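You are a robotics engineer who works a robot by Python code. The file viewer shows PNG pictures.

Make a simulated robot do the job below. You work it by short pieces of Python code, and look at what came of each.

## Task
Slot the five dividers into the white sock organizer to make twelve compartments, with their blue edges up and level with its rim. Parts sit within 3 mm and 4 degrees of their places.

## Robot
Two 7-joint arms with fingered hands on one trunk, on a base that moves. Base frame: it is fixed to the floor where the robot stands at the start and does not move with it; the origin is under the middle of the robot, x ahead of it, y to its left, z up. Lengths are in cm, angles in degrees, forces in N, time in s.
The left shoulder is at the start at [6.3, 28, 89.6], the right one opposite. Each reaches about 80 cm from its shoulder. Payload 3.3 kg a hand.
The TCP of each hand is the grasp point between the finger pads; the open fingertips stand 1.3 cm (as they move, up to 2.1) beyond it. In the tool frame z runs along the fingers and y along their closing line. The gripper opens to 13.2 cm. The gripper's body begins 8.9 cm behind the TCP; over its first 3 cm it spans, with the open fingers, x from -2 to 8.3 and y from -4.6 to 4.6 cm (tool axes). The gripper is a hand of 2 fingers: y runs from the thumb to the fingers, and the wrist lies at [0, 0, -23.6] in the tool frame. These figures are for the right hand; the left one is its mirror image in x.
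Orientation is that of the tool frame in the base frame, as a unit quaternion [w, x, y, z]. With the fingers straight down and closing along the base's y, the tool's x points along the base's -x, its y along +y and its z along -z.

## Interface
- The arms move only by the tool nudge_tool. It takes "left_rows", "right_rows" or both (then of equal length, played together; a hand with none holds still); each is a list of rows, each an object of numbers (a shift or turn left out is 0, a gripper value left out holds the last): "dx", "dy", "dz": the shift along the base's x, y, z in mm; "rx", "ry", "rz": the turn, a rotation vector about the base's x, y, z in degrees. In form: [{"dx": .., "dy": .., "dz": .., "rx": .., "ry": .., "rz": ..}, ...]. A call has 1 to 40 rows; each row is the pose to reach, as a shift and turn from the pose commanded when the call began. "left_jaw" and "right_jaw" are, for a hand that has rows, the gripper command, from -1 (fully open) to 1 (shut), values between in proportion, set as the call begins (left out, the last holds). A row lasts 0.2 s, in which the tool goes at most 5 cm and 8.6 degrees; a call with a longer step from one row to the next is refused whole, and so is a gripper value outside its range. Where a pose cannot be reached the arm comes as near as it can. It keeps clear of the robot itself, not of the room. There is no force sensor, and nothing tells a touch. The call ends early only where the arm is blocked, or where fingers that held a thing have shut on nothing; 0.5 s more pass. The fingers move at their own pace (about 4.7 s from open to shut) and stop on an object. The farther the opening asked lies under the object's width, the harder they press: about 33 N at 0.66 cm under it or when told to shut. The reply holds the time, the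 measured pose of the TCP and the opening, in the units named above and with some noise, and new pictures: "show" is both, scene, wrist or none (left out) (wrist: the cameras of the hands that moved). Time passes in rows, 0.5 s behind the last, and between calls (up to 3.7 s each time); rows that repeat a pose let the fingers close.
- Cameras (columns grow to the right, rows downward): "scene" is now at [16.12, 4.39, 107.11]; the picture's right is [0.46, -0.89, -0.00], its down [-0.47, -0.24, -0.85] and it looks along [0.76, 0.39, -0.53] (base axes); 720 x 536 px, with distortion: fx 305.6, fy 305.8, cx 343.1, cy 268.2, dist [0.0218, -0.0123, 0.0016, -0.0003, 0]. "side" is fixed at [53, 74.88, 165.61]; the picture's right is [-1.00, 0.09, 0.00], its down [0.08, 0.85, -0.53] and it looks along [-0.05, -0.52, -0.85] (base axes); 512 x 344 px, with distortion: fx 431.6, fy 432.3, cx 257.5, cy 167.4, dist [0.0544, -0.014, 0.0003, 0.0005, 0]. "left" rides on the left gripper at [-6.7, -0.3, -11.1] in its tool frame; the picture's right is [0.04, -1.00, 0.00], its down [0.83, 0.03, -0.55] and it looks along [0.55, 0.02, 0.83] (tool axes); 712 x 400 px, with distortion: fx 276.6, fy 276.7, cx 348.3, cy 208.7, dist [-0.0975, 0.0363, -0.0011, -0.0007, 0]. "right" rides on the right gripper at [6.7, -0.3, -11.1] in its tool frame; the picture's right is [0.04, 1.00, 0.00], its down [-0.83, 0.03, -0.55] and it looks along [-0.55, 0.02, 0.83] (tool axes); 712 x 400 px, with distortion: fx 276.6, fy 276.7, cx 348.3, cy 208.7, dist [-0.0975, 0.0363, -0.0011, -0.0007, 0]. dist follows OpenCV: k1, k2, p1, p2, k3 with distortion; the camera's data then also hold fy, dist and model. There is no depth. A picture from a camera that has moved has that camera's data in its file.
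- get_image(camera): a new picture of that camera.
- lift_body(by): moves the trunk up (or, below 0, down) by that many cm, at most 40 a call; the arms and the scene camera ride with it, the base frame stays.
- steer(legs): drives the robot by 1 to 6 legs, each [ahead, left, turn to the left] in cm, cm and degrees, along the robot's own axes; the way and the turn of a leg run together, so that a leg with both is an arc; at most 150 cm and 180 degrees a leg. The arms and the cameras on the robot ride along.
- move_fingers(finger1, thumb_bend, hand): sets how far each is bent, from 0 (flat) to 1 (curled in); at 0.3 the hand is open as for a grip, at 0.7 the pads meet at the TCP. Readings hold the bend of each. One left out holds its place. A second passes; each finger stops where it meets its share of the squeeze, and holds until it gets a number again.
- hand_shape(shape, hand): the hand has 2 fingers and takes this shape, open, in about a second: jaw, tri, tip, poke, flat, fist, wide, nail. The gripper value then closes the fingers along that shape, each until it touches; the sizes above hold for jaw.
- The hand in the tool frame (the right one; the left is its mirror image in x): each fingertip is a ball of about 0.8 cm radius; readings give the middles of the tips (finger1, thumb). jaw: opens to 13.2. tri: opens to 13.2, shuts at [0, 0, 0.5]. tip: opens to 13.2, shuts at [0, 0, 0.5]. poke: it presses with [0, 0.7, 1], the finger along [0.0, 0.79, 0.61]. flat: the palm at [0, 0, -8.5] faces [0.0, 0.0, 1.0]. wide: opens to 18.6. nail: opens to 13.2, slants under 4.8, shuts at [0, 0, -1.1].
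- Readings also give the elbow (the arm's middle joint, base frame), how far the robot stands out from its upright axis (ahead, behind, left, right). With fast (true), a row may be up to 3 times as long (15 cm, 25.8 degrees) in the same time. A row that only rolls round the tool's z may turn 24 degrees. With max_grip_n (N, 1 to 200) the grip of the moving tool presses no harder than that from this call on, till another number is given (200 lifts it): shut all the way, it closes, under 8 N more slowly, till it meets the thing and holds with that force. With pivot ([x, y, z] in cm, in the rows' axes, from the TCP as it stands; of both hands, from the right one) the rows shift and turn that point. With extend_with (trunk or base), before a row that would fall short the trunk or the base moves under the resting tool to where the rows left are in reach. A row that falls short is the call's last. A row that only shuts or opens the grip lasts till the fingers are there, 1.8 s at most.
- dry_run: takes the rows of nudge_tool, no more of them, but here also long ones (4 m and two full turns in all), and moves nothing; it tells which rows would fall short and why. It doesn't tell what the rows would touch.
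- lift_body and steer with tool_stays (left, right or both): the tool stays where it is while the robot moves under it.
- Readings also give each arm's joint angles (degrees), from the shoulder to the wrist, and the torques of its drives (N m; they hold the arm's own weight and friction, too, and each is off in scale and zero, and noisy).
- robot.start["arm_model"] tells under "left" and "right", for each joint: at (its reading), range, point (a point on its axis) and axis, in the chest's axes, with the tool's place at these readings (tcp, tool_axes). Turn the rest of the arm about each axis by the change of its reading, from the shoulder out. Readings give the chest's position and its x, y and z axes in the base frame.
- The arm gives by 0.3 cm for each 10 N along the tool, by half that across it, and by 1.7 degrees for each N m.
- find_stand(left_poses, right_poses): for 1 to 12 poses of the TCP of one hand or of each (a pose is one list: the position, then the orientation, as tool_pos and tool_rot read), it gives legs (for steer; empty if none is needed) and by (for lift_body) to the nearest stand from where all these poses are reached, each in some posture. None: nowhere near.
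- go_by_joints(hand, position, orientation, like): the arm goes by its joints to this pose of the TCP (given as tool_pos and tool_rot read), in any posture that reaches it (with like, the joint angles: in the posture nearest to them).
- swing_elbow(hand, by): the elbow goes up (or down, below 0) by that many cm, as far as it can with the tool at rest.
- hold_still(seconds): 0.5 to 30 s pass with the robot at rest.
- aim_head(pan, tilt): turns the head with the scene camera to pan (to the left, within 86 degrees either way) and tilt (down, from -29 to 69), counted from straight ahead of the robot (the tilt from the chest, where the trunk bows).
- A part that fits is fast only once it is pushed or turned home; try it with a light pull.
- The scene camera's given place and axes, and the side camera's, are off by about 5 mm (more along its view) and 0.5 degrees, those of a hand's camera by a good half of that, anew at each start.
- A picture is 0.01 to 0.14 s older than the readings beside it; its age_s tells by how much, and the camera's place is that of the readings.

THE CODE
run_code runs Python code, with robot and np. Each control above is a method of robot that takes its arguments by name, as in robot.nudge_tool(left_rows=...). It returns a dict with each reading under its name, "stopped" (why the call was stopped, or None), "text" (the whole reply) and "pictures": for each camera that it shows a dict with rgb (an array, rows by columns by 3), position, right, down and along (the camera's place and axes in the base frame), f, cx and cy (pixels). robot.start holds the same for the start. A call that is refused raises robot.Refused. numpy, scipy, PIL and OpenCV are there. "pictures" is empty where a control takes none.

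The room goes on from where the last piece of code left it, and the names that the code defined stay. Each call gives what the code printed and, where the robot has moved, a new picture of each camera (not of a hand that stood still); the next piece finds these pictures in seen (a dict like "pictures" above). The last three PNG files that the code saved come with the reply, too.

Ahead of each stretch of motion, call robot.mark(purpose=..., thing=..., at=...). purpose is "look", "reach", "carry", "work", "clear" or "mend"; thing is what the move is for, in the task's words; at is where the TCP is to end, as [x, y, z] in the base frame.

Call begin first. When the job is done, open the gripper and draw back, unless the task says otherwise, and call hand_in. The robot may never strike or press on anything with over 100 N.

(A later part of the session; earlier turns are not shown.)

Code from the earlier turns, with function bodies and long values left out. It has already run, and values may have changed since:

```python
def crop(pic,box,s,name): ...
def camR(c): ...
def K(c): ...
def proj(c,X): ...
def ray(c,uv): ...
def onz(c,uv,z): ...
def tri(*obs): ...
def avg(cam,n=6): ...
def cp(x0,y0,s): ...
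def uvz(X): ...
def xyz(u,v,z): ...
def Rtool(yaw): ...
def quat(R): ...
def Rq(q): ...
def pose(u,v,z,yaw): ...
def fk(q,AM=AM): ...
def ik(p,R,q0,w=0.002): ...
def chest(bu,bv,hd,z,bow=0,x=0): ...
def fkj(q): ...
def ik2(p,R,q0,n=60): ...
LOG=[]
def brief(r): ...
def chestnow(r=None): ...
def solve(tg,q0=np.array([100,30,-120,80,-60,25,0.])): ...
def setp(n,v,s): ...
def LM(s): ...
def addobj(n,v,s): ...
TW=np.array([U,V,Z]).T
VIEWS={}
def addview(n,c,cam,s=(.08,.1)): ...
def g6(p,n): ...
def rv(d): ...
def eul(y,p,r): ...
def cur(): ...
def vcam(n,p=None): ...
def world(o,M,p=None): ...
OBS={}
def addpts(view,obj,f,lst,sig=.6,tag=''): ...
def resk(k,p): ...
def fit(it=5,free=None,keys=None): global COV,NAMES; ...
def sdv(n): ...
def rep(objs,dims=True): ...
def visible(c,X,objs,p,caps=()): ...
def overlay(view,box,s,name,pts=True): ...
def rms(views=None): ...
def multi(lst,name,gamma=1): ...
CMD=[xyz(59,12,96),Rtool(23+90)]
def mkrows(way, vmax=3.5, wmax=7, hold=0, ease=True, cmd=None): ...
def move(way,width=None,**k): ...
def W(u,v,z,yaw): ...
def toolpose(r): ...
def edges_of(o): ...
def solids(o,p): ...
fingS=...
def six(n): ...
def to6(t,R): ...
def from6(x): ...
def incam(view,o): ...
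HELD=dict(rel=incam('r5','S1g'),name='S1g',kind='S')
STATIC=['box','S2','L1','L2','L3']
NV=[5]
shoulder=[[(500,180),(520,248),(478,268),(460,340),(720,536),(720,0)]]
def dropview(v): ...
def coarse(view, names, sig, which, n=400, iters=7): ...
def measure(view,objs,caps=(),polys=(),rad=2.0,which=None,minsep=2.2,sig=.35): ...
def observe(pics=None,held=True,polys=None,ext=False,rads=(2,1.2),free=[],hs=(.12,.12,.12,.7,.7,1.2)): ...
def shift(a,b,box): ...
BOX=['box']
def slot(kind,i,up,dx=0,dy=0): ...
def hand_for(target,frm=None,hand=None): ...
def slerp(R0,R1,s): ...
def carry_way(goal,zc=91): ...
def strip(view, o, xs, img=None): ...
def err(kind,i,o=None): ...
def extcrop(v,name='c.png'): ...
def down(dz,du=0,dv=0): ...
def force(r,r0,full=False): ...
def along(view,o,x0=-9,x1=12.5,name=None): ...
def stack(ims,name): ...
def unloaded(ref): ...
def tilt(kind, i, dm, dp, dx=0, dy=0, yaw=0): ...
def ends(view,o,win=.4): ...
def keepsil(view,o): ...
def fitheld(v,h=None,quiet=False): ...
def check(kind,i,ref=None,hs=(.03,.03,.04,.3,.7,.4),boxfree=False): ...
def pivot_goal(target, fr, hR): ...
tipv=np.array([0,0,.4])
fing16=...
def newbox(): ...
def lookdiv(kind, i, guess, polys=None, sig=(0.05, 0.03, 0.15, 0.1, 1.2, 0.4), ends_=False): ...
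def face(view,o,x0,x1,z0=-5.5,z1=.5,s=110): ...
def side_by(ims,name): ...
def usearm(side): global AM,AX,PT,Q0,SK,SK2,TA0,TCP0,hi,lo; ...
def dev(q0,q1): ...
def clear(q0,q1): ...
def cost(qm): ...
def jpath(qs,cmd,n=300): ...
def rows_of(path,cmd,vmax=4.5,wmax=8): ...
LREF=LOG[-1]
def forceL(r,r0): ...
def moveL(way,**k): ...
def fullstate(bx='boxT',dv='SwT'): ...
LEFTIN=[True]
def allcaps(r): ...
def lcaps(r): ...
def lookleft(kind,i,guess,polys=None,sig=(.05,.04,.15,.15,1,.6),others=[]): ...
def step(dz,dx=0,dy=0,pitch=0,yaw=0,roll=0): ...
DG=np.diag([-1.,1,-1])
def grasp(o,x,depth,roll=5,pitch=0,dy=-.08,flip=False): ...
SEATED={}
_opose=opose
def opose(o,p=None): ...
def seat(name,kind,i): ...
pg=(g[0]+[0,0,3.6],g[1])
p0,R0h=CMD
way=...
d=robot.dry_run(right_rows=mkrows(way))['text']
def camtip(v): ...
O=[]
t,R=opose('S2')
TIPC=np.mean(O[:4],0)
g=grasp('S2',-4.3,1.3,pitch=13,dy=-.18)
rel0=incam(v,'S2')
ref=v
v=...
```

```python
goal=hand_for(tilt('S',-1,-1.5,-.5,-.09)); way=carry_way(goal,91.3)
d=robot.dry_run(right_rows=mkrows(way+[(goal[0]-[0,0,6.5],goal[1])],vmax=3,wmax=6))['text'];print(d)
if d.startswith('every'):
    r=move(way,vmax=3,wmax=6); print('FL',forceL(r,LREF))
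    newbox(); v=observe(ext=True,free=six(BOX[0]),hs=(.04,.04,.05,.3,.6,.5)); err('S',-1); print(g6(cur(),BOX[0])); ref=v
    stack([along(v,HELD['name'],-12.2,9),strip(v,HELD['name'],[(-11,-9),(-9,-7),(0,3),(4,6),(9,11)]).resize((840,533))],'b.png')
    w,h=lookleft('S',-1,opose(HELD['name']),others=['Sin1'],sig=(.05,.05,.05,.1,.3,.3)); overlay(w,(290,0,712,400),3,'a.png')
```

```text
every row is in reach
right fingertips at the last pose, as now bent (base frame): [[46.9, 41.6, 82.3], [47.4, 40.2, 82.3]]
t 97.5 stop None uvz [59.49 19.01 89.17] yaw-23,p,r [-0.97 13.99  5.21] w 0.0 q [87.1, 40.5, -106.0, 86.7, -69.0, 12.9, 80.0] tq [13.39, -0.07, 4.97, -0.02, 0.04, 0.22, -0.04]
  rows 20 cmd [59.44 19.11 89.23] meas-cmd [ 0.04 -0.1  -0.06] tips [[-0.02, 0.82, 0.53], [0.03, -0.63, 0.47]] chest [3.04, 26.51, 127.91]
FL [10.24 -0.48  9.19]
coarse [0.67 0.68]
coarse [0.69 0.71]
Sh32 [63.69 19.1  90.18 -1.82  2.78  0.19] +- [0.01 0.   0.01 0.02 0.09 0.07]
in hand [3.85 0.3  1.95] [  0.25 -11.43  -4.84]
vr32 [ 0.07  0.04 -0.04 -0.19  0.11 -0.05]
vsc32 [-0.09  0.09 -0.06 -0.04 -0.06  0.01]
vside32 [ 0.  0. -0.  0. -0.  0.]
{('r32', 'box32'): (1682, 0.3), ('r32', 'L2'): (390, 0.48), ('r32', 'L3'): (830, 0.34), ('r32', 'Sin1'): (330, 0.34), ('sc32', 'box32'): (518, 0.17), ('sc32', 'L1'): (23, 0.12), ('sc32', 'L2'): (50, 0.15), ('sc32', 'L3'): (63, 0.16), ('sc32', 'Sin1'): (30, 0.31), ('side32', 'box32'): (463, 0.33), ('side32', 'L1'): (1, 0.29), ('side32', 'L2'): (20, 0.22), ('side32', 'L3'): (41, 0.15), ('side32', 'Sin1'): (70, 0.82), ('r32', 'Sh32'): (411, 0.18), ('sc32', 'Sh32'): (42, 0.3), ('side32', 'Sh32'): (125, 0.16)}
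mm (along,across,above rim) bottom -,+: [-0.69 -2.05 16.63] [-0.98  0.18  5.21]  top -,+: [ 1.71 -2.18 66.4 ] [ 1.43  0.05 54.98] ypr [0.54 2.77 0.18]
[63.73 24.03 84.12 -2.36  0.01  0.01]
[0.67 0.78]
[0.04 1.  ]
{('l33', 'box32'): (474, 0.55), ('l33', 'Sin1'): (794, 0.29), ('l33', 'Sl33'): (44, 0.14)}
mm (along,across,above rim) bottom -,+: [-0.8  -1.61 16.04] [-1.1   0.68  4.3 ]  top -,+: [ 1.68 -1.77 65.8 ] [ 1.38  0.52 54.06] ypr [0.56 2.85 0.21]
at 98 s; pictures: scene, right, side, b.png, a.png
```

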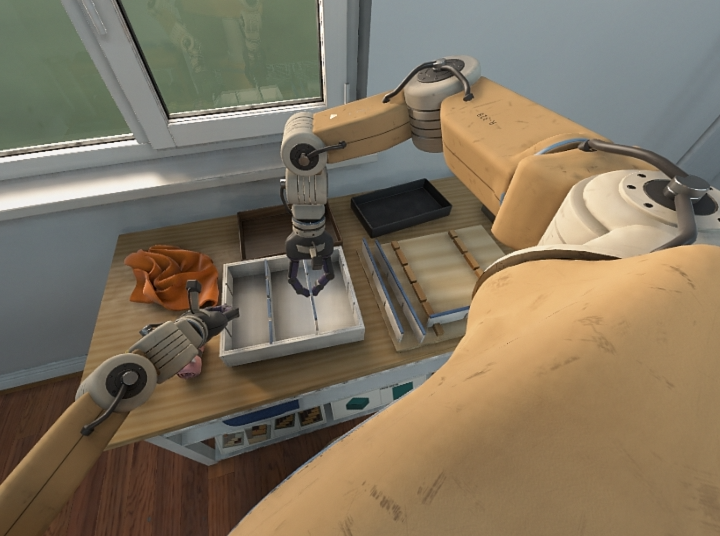

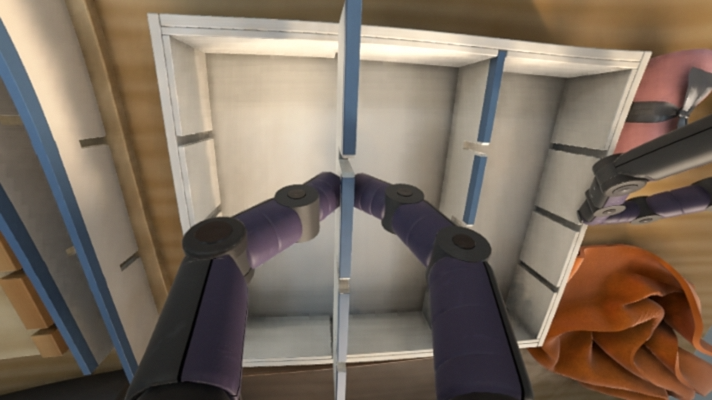

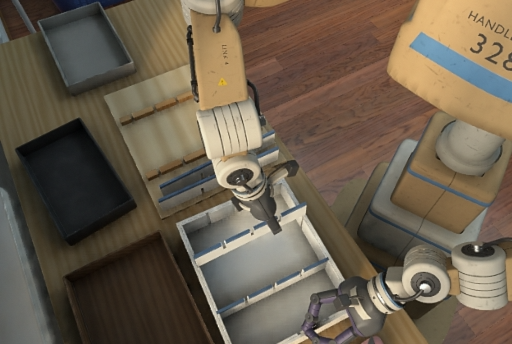

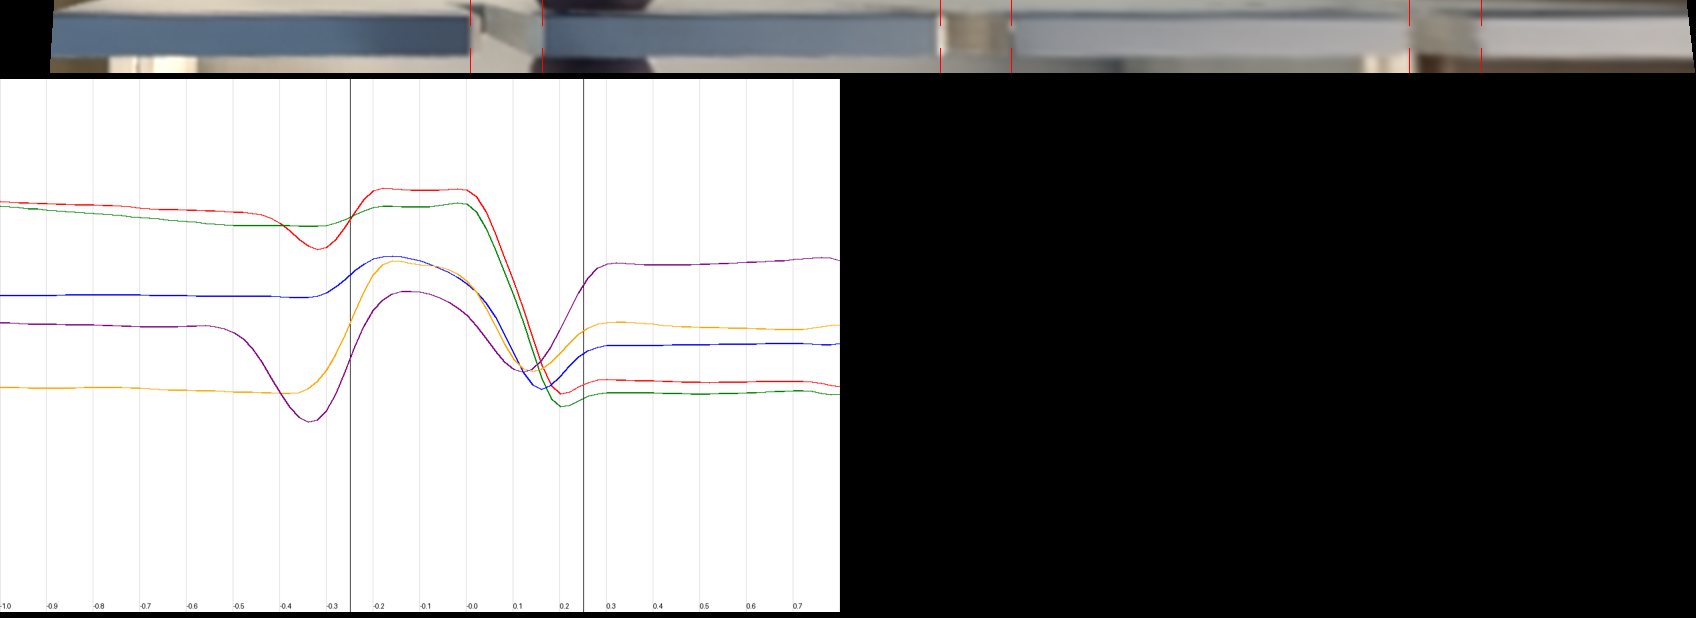

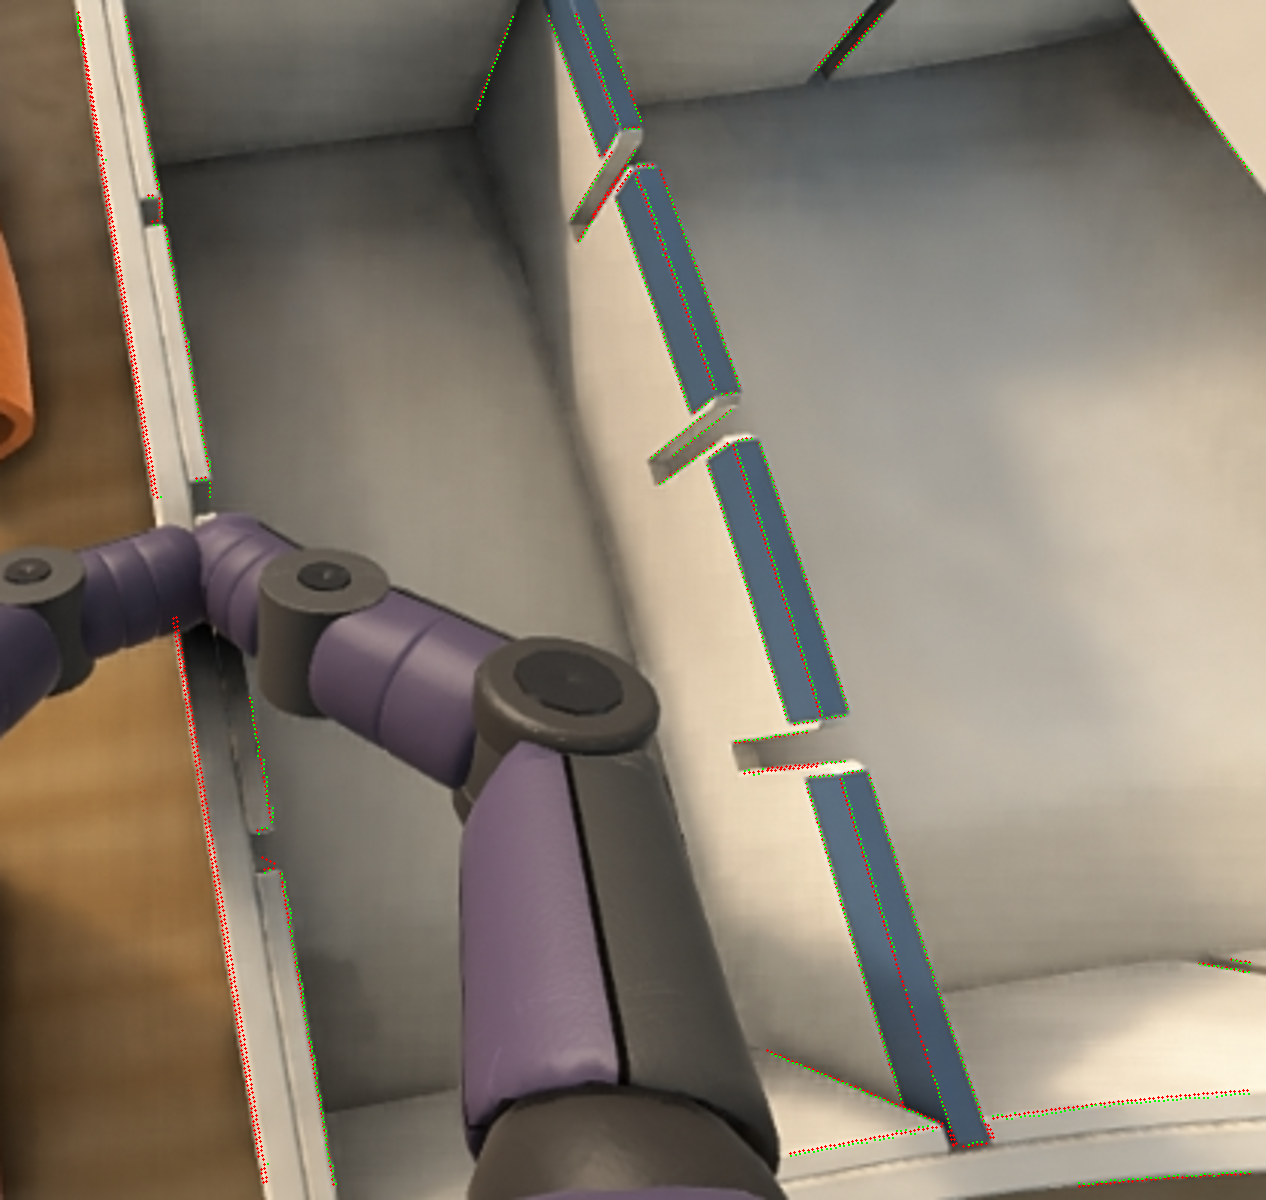

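```python
def newbox():
    n=f'box{NV[0]+1}'; x=g6(cur(),BOX[0]); x[2]=84.1; x[4:]=0; addobj(n,x,[.5,.5,.001,1,.001,.001]); STATIC[STATIC.index(BOX[0])]=n; BOX[0]=n
def inbox(kind,i,ref=None,hs=(.04,.03,.05,.25,.7,.4),xs=None,pics=None):
    newbox();NV[0]+=1;n=NV[0];v=f'r{n}';b=BOX[0];h=f'{kind}h{n}';pics=pics or {k:avg(k,4) for k in['right','scene','side']}
    addview(v,pics['right'],'right',(.15,.15));addview(f'sc{n}',pics['scene'],'scene');addview(f'side{n}',pics['side'],'side');VIEWS[v]['r']=LOG[-1];VIEWS[v]['cmd']=[x.copy() for x in CMD]
    caps=allcaps(LOG[-1]);vs={v:dict(polys=fingS,caps=lcaps(LOG[-1]) if LEFTIN[0] else []),f'sc{n}':dict(polys=shoulder,caps=caps),f'side{n}':dict(caps=caps)};objs=[b]+list(SEATED)+[h]
    def place():
        c=vcam(v);Rc=camR(c);addobj(h,to6(c['position']+Rc.T@HELD['rel'][0],Rc.T@HELD['rel'][1]),[.3,.3,.3,2,3,3])
    place();measure(v,objs,which=[],**vs[v]);c1=coarse(v,six('v'+v),[.13]*3+[.2]*3,[b])
    for rad in(2,1.2):
        place()
        for w,a in vs.items(): measure(w,objs,rad=rad if w==v else min(rad,1.5),which=[b],**a)
        fit(3,sum([six('v'+w) for w in vs],[])+six(b),[k for k in OBS if k[0] in vs])
    place();print('rigid prediction:',end=' ');err(kind,i,h);c2=coarse(v,six(h),hs,[h])
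    for rad in(2,1.2):
        measure(v,objs,rad=rad,which=[h],**vs[v]);fit(3,six(h),[k for k in OBS if k[1]==h])
    print('hand camera:     ',end=' ');err(kind,i,h)
    for rad in(1.5,1.2):
        for w,a in vs.items(): measure(w,objs,rad=rad,which=[h],**a)
        fit(3,six(h),[k for k in OBS if k[1]==h])
    print('all cameras:     ',end=' ');err(kind,i,h);HELD.update(rel=incam(v,h),name=h);print('box',g6(cur(),b),np.round(c1,2),np.round(c2,2));rms(list(vs))
    if ref: print('force',force(LOG[-1],VIEWS[ref]['r']))
    L=12.2 if kind=='S' else 15
    stack([along(v,h,-L,L if kind=='L' else 9),strip(v,h,xs or [(-11,-9),(-9,-7),(0,3),(4,6),(9,11)]).resize((840,533))],'b.png');return v
v=inbox('S',-1); ref=v; overlay(v,(130,0,680,400),3,'a.png')
```

```text
rigid prediction: mm (along,across,above rim) bottom -,+: [-0.71 -2.31 16.29] [-0.99 -0.    5.06]  top -,+: [ 1.66 -2.54 66.06] [ 1.38 -0.23 54.82] ypr [0.56 2.72 0.29]
hand camera:      mm (along,across,above rim) bottom -,+: [-0.57 -2.3  15.76] [-0.83  0.    5.07]  top -,+: [ 1.68 -2.48 65.53] [ 1.43 -0.19 54.84] ypr [0.56 2.59 0.24]
all cameras:      mm (along,across,above rim) bottom -,+: [-0.57 -2.3  15.64] [-0.82  0.    4.96]  top -,+: [ 1.69 -2.47 65.41] [ 1.43 -0.16 54.73] ypr [0.56 2.59 0.22]
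box [63.75 23.99 84.1  -2.35  0.    0.  ] [0.77 0.78] [0.71 0.71]
{('r34', 'box34'): (1673, 0.3), ('sc34', 'box34'): (519, 0.16), ('side34', 'box34'): (463, 0.29), ('r34', 'Sh34'): (409, 0.26), ('sc34', 'Sh34'): (41, 0.3), ('side34', 'Sh34'): (125, 0.15)}
at 98 s; pictures: b.png, a.png
```

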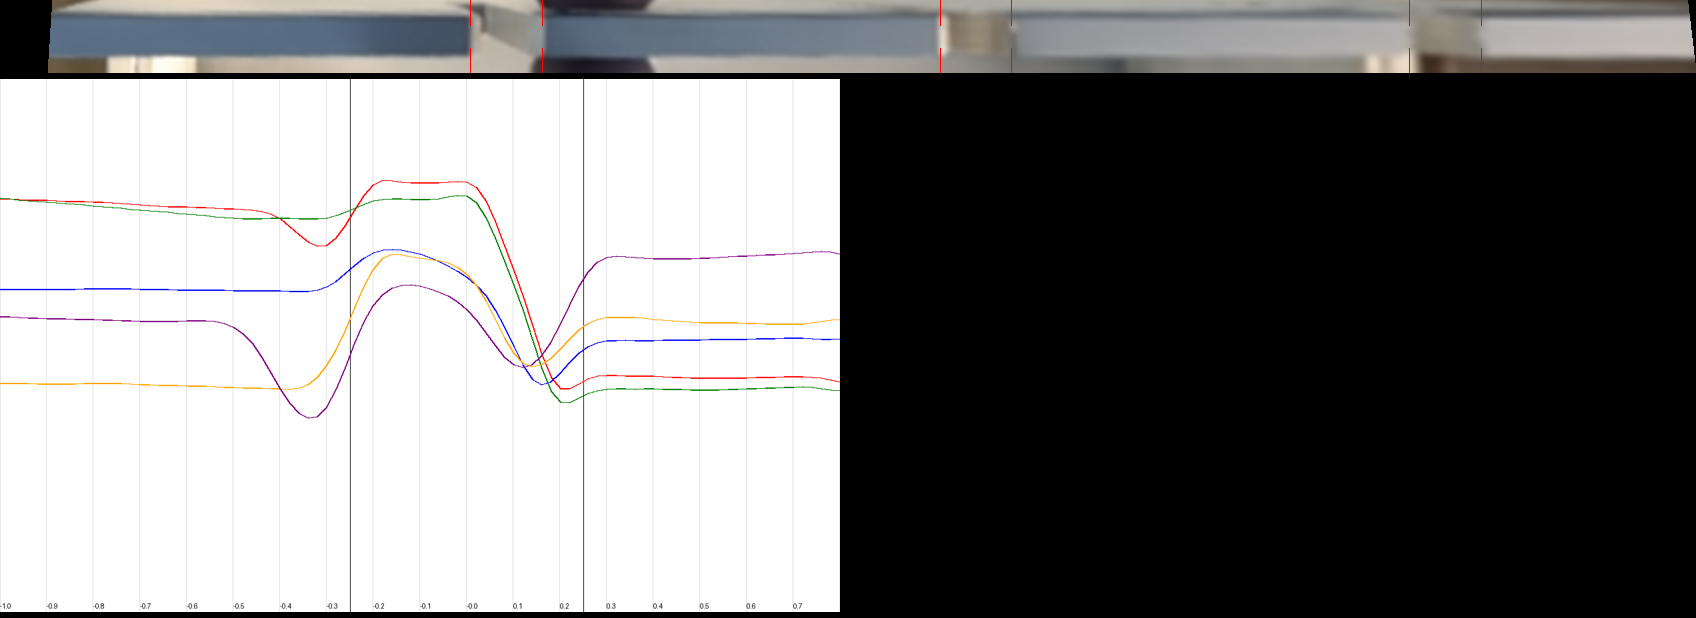

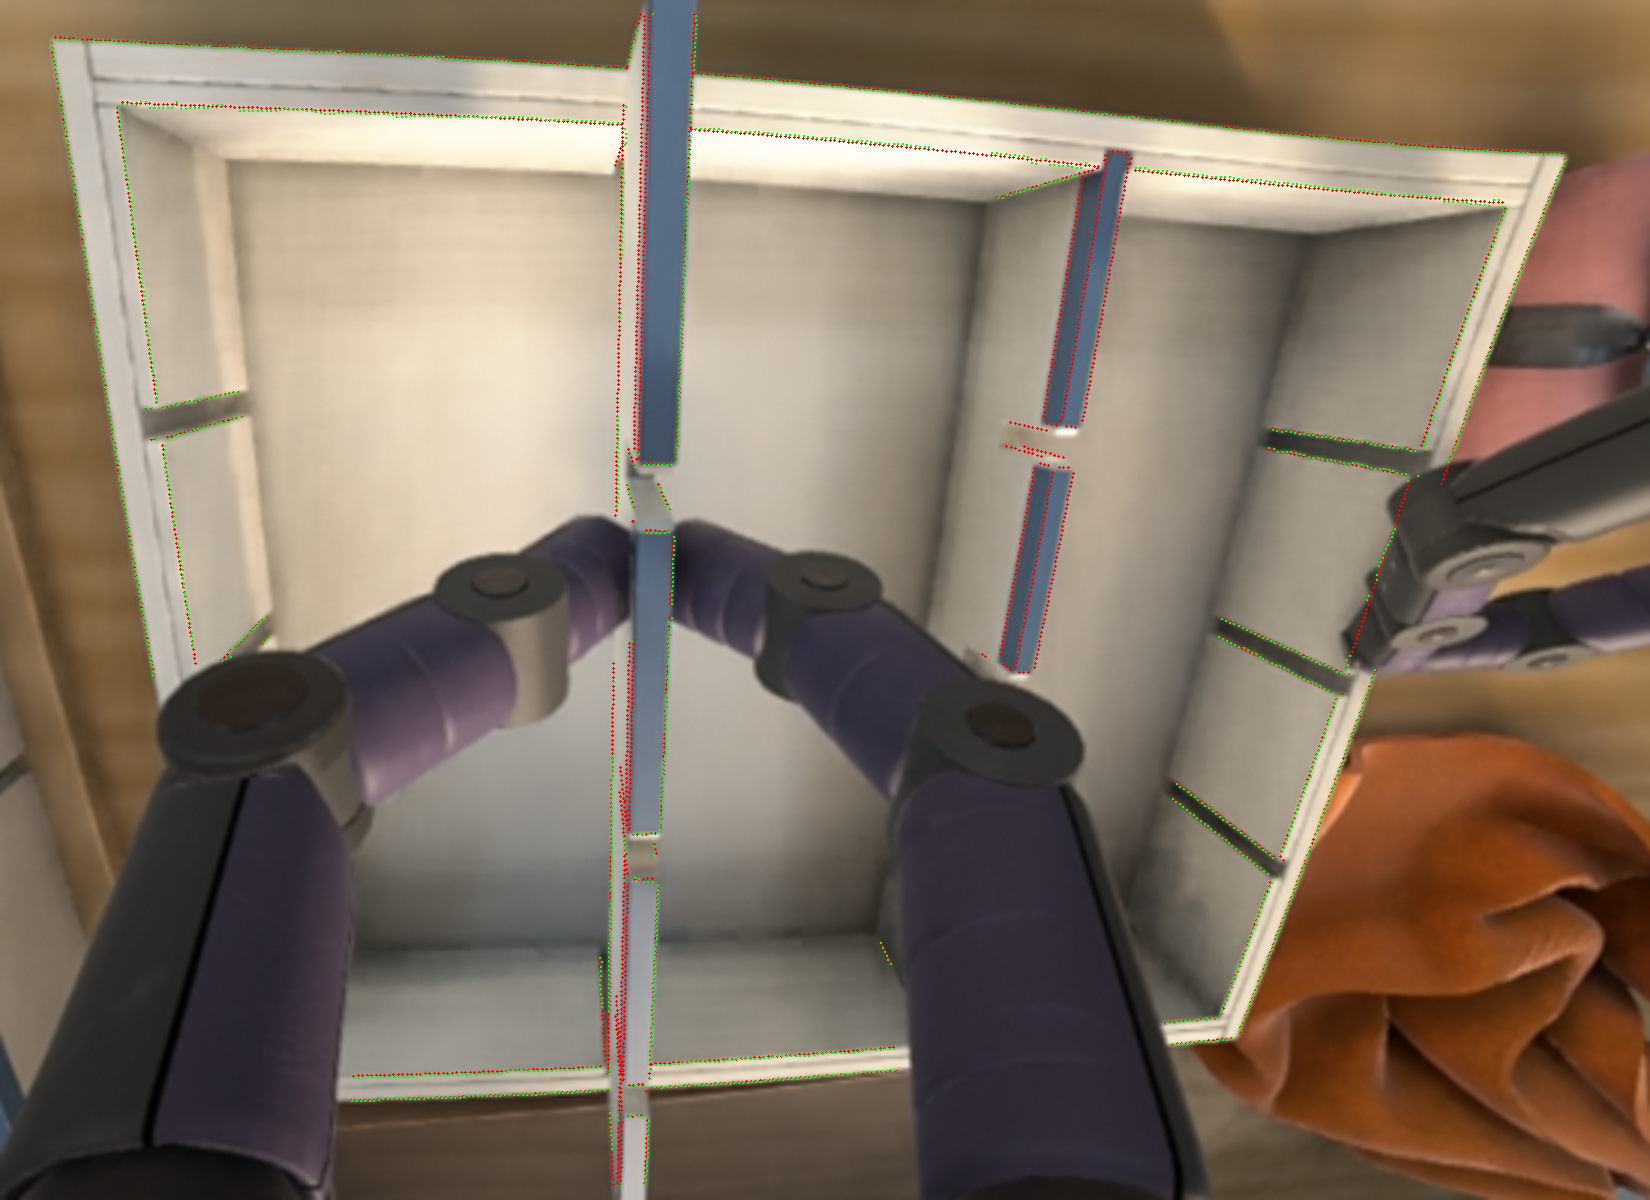

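```python
r=move([hand_for(tilt('S',-1,-1.25,-.15,-.09))],vmax=.25,hold=1)
v=inbox('S',-1,ref,hs=(.02,.02,.02,.1,.2,.2))
```

```text
t 98.4 stop None uvz [59.5  19.21 88.92] yaw-23,p,r [-1.74 13.83  4.84] w 0.0 q [86.5, 39.9, -106.0, 85.7, -68.8, 12.8, 80.4] tq [12.72, 0.61, 4.95, -0.28, 0.14, 0.26, -0.02]
  rows 3 cmd [59.47 19.28 88.9 ] meas-cmd [ 0.04 -0.07  0.02] tips [[-0.02, 0.82, 0.53], [0.03, -0.63, 0.47]] chest [3.04, 26.5, 127.91]
rigid prediction: mm (along,across,above rim) bottom -,+: [-0.12  0.11 11.66] [-0.37 -0.75  0.91]  top -,+: [ 2.15  0.2  61.43] [ 1.9  -0.66 50.68] ypr [-0.21  2.61 -0.11]
hand camera:      mm (along,across,above rim) bottom -,+: [-0.22  0.11 12.04] [-0.48 -0.75  0.9 ]  top -,+: [ 2.13  0.09 61.81] [ 1.87 -0.76 50.67] ypr [-0.21  2.7   0.01]
all cameras:      mm (along,across,above rim) bottom -,+: [-0.28  0.08 12.27] [-0.56 -0.73  0.8 ]  top -,+: [ 2.14  0.06 62.03] [ 1.86 -0.75 50.56] ypr [-0.2   2.78  0.01]
box [63.75 23.99 84.1  -2.36  0.    0.  ] [0.46 0.77] [0.7  0.71]
{('r35', 'box35'): (1706, 0.3), ('sc35', 'box35'): (518, 0.16), ('side35', 'box35'): (456, 0.29), ('r35', 'Sh35'): (419, 0.16), ('sc35', 'Sh35'): (94, 0.44), ('side35', 'Sh35'): (125, 0.15)}
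force [ 0.08 -0.33  0.75]
at 98 s; pictures: scene, right, side, b.png
```

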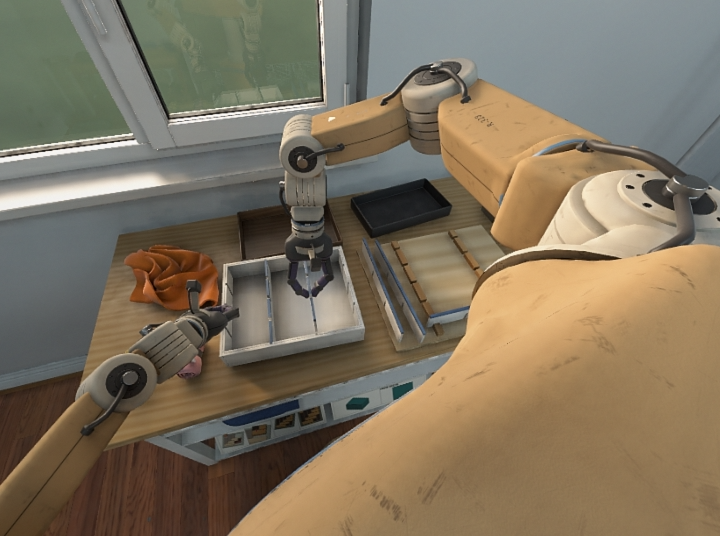

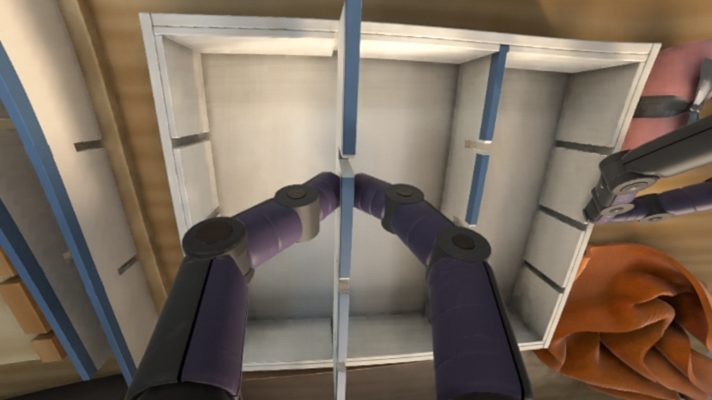

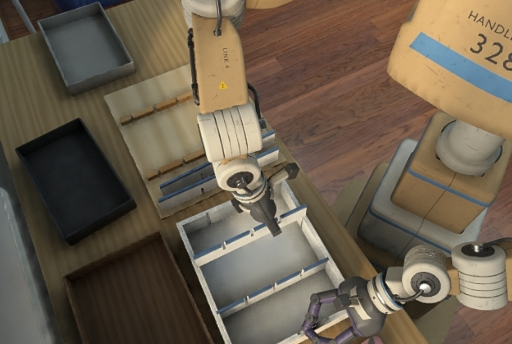

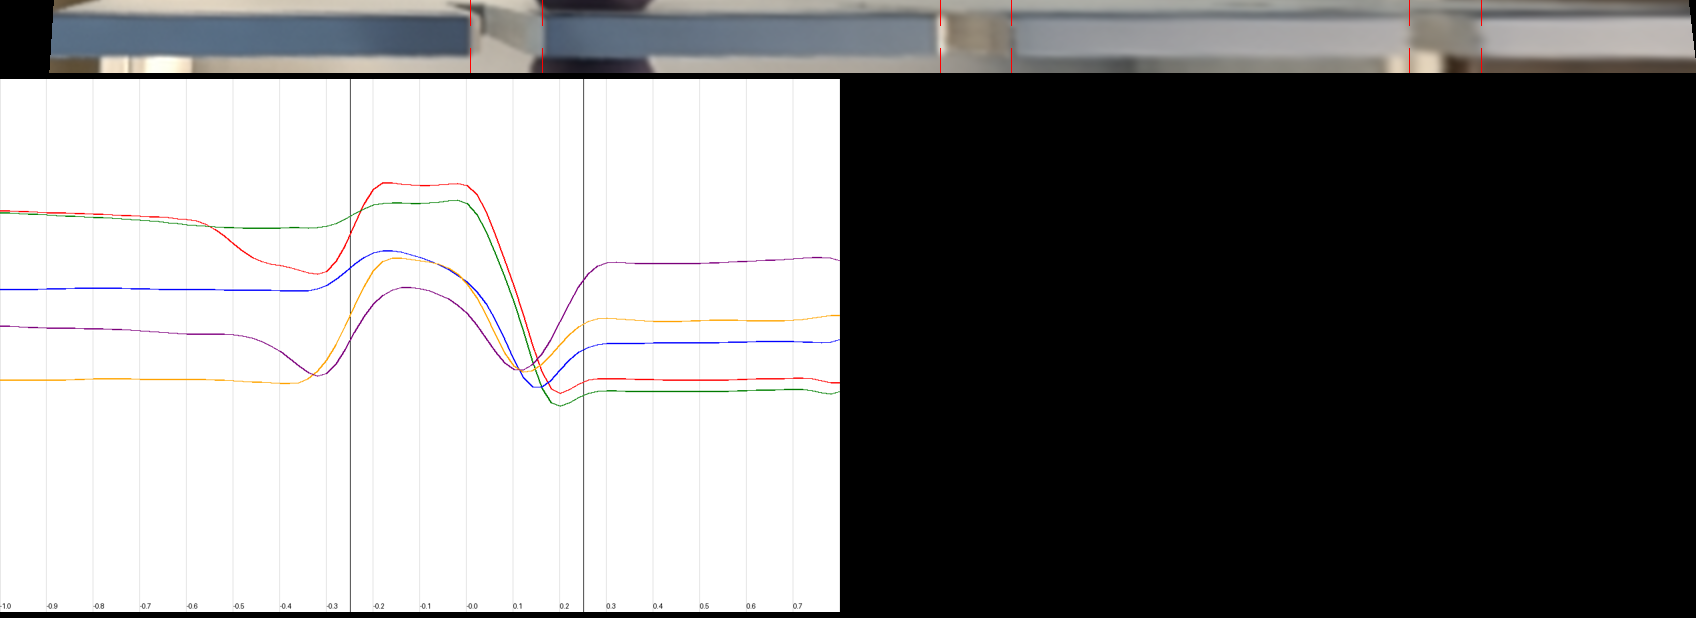

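```python
r=move([hand_for(tilt('S',-1,-1.2,-.05,-.08,0,-.03)),hand_for(tilt('S',-1,-.15,1.15,-.06,0,-.03))],vmax=.25)
v=inbox('S',-1,ref,hs=(.03,.02,.04,.1,.6,.2))
```

```text
t 100.0 stop None uvz [59.48 19.28 87.91] yaw-23,p,r [-1.74 13.83  4.84] w 0.0 q [85.1, 39.4, -106.3, 84.4, -67.6, 12.2, 79.6] tq [12.81, 0.59, 5.17, 0.34, 0.16, 0.15, 0.04]
  rows 7 cmd [59.45 19.3  87.78] meas-cmd [ 0.03 -0.02  0.13] tips [[-0.02, 0.82, 0.53], [0.03, -0.63, 0.47]] chest [3.04, 26.51, 127.91]
rigid prediction: mm (along,across,above rim) bottom -,+: [-0.27 -0.08  1.26] [ -0.56  -0.89 -10.39]  top -,+: [ 2.18 -0.12 51.02] [ 1.89 -0.94 39.37] ypr [-0.2   2.82  0.04]
hand camera:      mm (along,across,above rim) bottom -,+: [-0.07 -0.11  0.61] [ -0.31  -0.7  -10.2 ]  top -,+: [ 2.21 -0.15 50.38] [ 1.96 -0.74 39.57] ypr [-0.14  2.62  0.04]
all cameras:      mm (along,across,above rim) bottom -,+: [-0.19 -0.15  0.89] [ -0.46  -0.69 -10.33]  top -,+: [ 2.17 -0.19 50.65] [ 1.91 -0.73 39.44] ypr [-0.13  2.72  0.04]
box [63.75 23.99 84.1  -2.35  0.    0.  ] [0.72 0.8 ] [0.7  0.71]
{('r36', 'box36'): (1858, 0.3), ('sc36', 'box36'): (513, 0.16), ('side36', 'box36'): (450, 0.3), ('r36', 'Sh36'): (417, 0.17), ('sc36', 'Sh36'): (90, 0.44), ('side36', 'Sh36'): (123, 0.15)}
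force [ 0.04 -0.46  1.03]
at 100 s; pictures: scene, right, side, b.png
```

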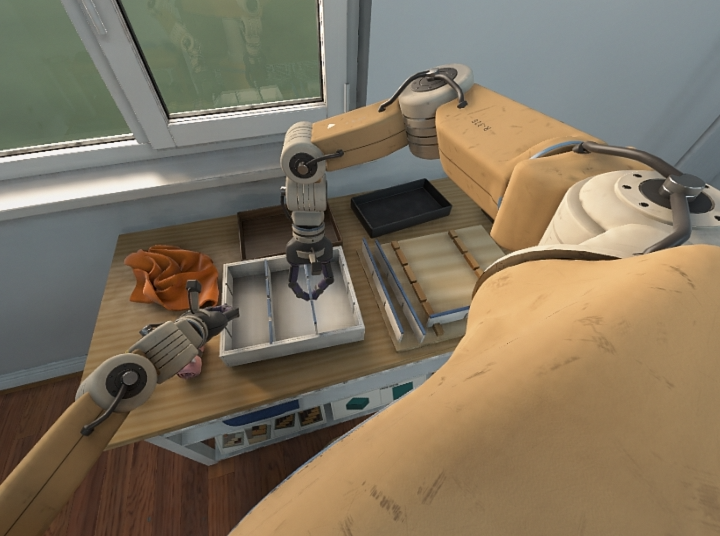

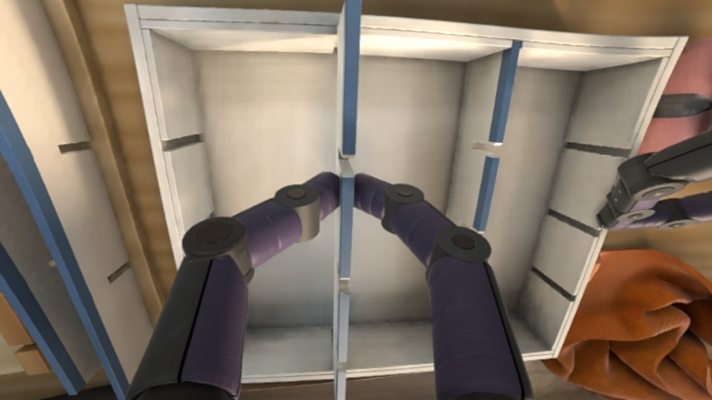

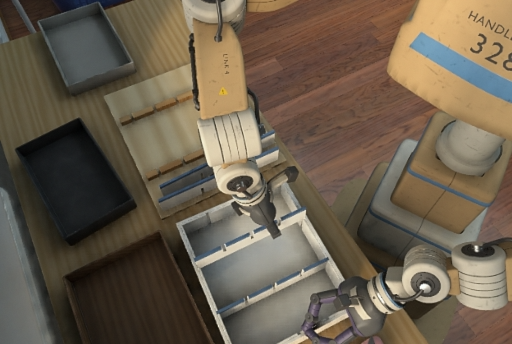

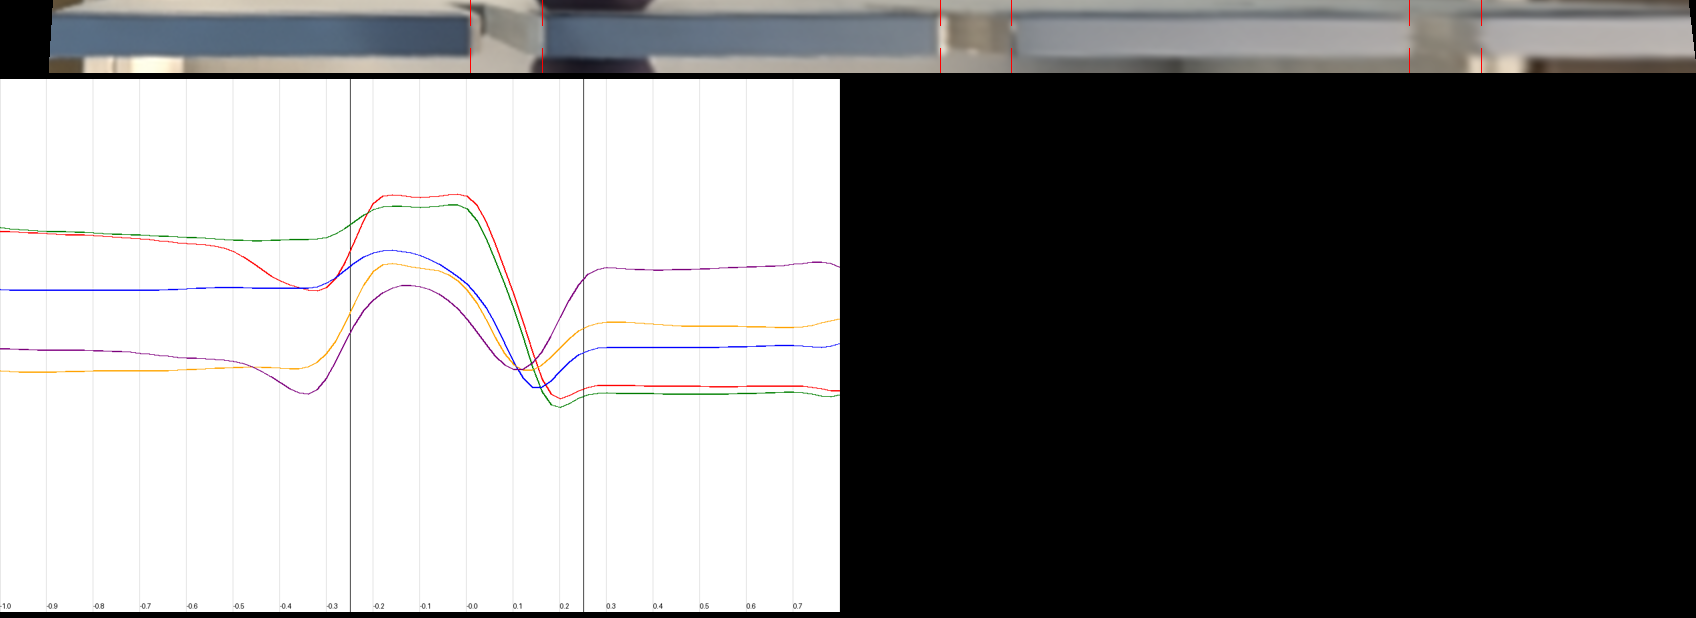

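```python
r=move([hand_for(tilt('S',-1,.5,1.15,-.01,-.035,-.07)),hand_for(tilt('S',-1,1.3,1.45,-.01,-.03,-.07))],vmax=.22,wmax=1)
v=inbox('S',-1,ref,hs=(.03,.02,.04,.1,.8,.2))
```

```text
t 101.6 stop None uvz [59.59 19.23 86.97] yaw-23,p,r [-1.98 12.34  4.64] w 0.0 q [85.3, 39.0, -108.6, 86.0, -65.1, 10.0, 81.6] tq [10.42, -0.98, 4.5, 1.78, -0.18, 1.16, -0.01]
  rows 7 cmd [59.3  19.32 86.7 ] meas-cmd [ 0.3  -0.08  0.27] tips [[-0.02, 0.82, 0.53], [0.03, -0.63, 0.47]] chest [3.09, 26.53, 127.88]
rigid prediction: mm (along,across,above rim) bottom -,+: [  1.08   0.41 -10.7 ] [  1.05  -0.57 -14.47]  top -,+: [ 1.88  0.63 39.11] [ 1.85 -0.36 35.34] ypr [-0.24  0.91 -0.25]
hand camera:      mm (along,across,above rim) bottom -,+: [-0.82  0.23 -4.62] [ -1.71   0.   -25.1 ]  top -,+: [ 3.5   0.36 45.01] [ 2.61  0.13 24.53] ypr [-0.05  4.97 -0.15]
all cameras:      mm (along,across,above rim) bottom -,+: [-1.06  0.19 -4.55] [ -2.     0.1  -25.65]  top -,+: [ 3.39  0.33 45.07] [ 2.44  0.24 23.98] ypr [-0.02  5.12 -0.16]
box [63.75 23.99 84.1  -2.36  0.    0.  ] [0.63 0.77] [0.64 0.65]
{('r37', 'box37'): (1802, 0.33), ('sc37', 'box37'): (515, 0.15), ('side37', 'box37'): (454, 0.29), ('r37', 'Sh37'): (423, 0.16), ('sc37', 'Sh37'): (81, 0.3), ('side37', 'Sh37'): (120, 0.14)}
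force [ 4.91 -0.42  2.8 ]
at 102 s; pictures: scene, right, side, b.png
```

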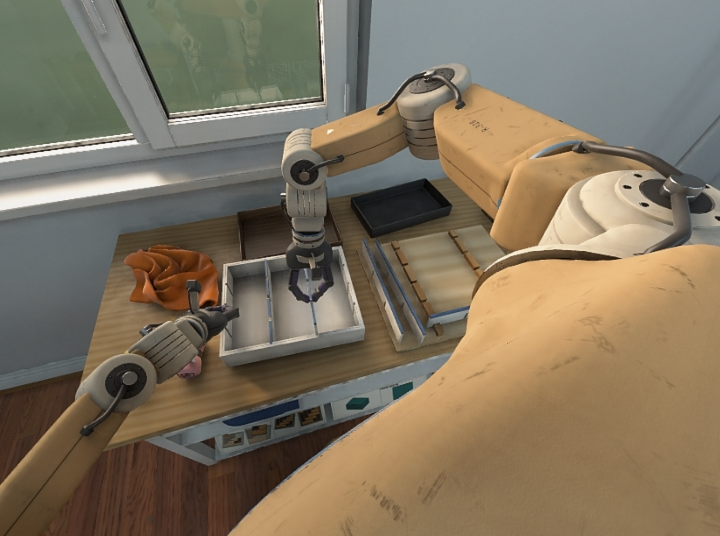

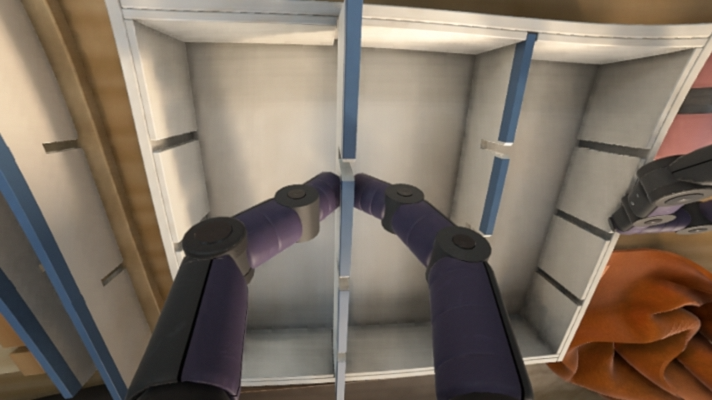

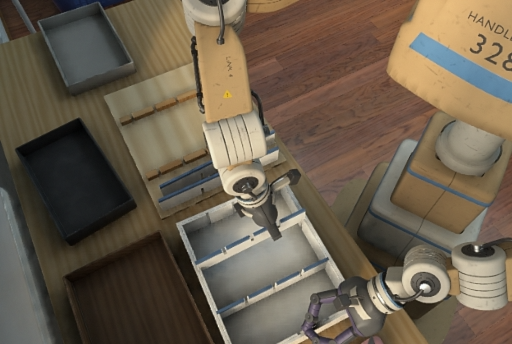

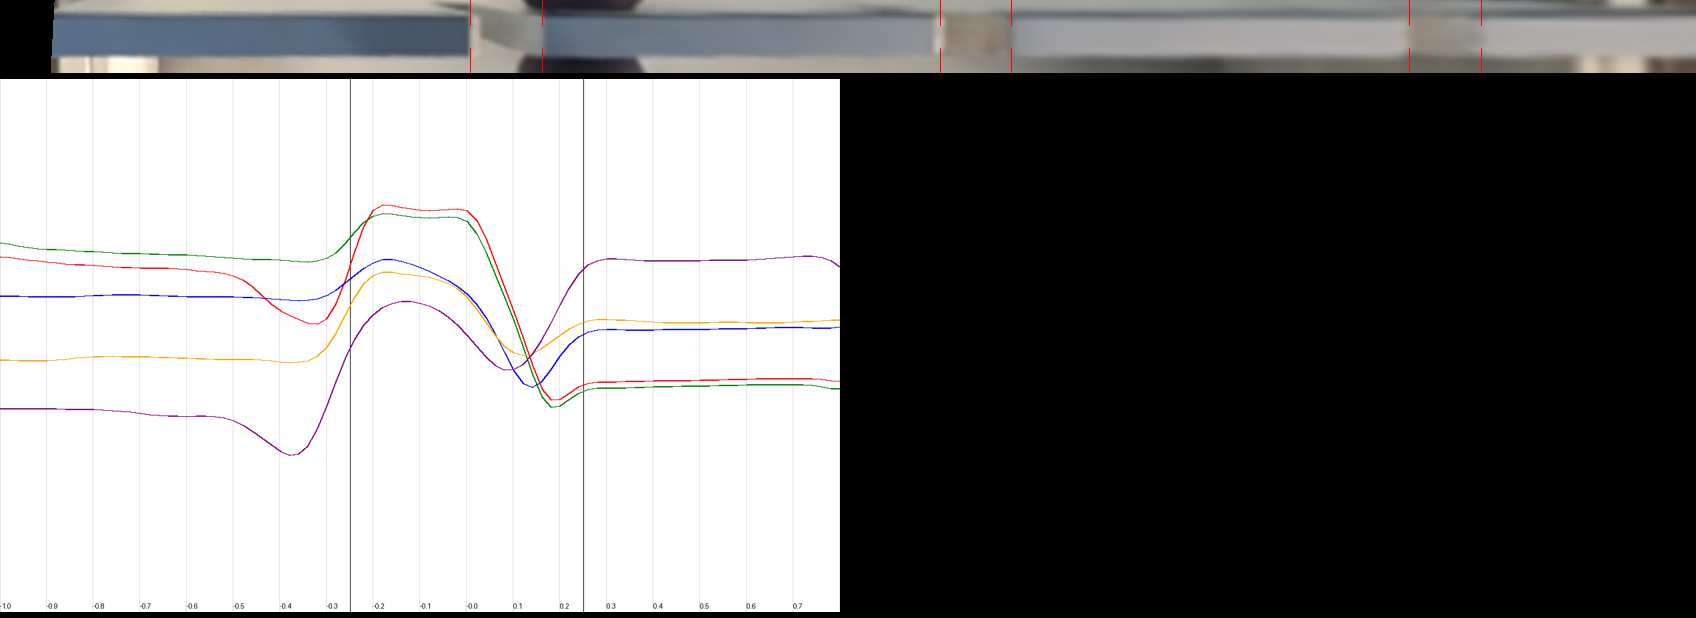

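```python
t0_,R0_=slot('S',-1,0)
print(to6(*unloaded('r36')),g6(cur(),HELD['name']))
robot.mark(purpose='work',thing='second short divider',at=step(3.6)[0].tolist())
r=move([step(-.12,.33)],vmax=.12)
v=inbox('S',-1,'r36',hs=(.05,.02,.04,.1,.8,.2))
```

```text
[63.68 19.16 87.44 -2.18  4.57  0.08] [63.85 19.19 87.55 -2.38  5.12 -0.16]
t 102.7 stop None uvz [59.55 19.12 86.76] yaw-23,p,r [-2.   12.01  4.58] w 0.0 q [85.2, 39.0, -108.7, 85.9, -65.1, 9.9, 81.5] tq [13.3, 0.58, 4.78, -1.28, 0.18, -0.51, -0.05]
  rows 5 cmd [59.63 19.3  86.82] meas-cmd [-0.08 -0.18 -0.06] tips [[-0.02, 0.82, 0.53], [0.03, -0.63, 0.47]] chest [3.0, 26.49, 127.88]
rigid prediction: mm (along,across,above rim) bottom -,+: [-1.1  -0.96 -5.35] [ -1.98  -0.55 -25.7 ]  top -,+: [ 3.19 -0.7  44.29] [ 2.31 -0.3  23.94] ypr [ 0.1   4.94 -0.28]
hand camera:      mm (along,across,above rim) bottom -,+: [  0.2   -0.59 -10.23] [  0.05  -0.67 -18.69]  top -,+: [ 1.99 -0.56 39.56] [ 1.84 -0.64 31.1 ] ypr [-0.02  2.05 -0.03]
all cameras:      mm (along,across,above rim) bottom -,+: [ 0.04 -0.62 -9.83] [ -0.12  -0.68 -18.54]  top -,+: [ 1.88 -0.61 39.96] [ 1.72 -0.67 31.24] ypr [-0.01  2.11 -0.01]
box [63.75 23.99 84.1  -2.36  0.    0.  ] [0.58 0.76] [0.65 0.7 ]
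{('r38', 'box38'): (1704, 0.29), ('sc38', 'box38'): (516, 0.16), ('side38', 'box38'): (454, 0.29), ('r38', 'Sh38'): (447, 0.18), ('sc38', 'Sh38'): (78, 0.45), ('side38', 'Sh38'): (116, 0.15)}
force [-2.93  0.46  1.08]
at 103 s; pictures: scene, side, b.png
```

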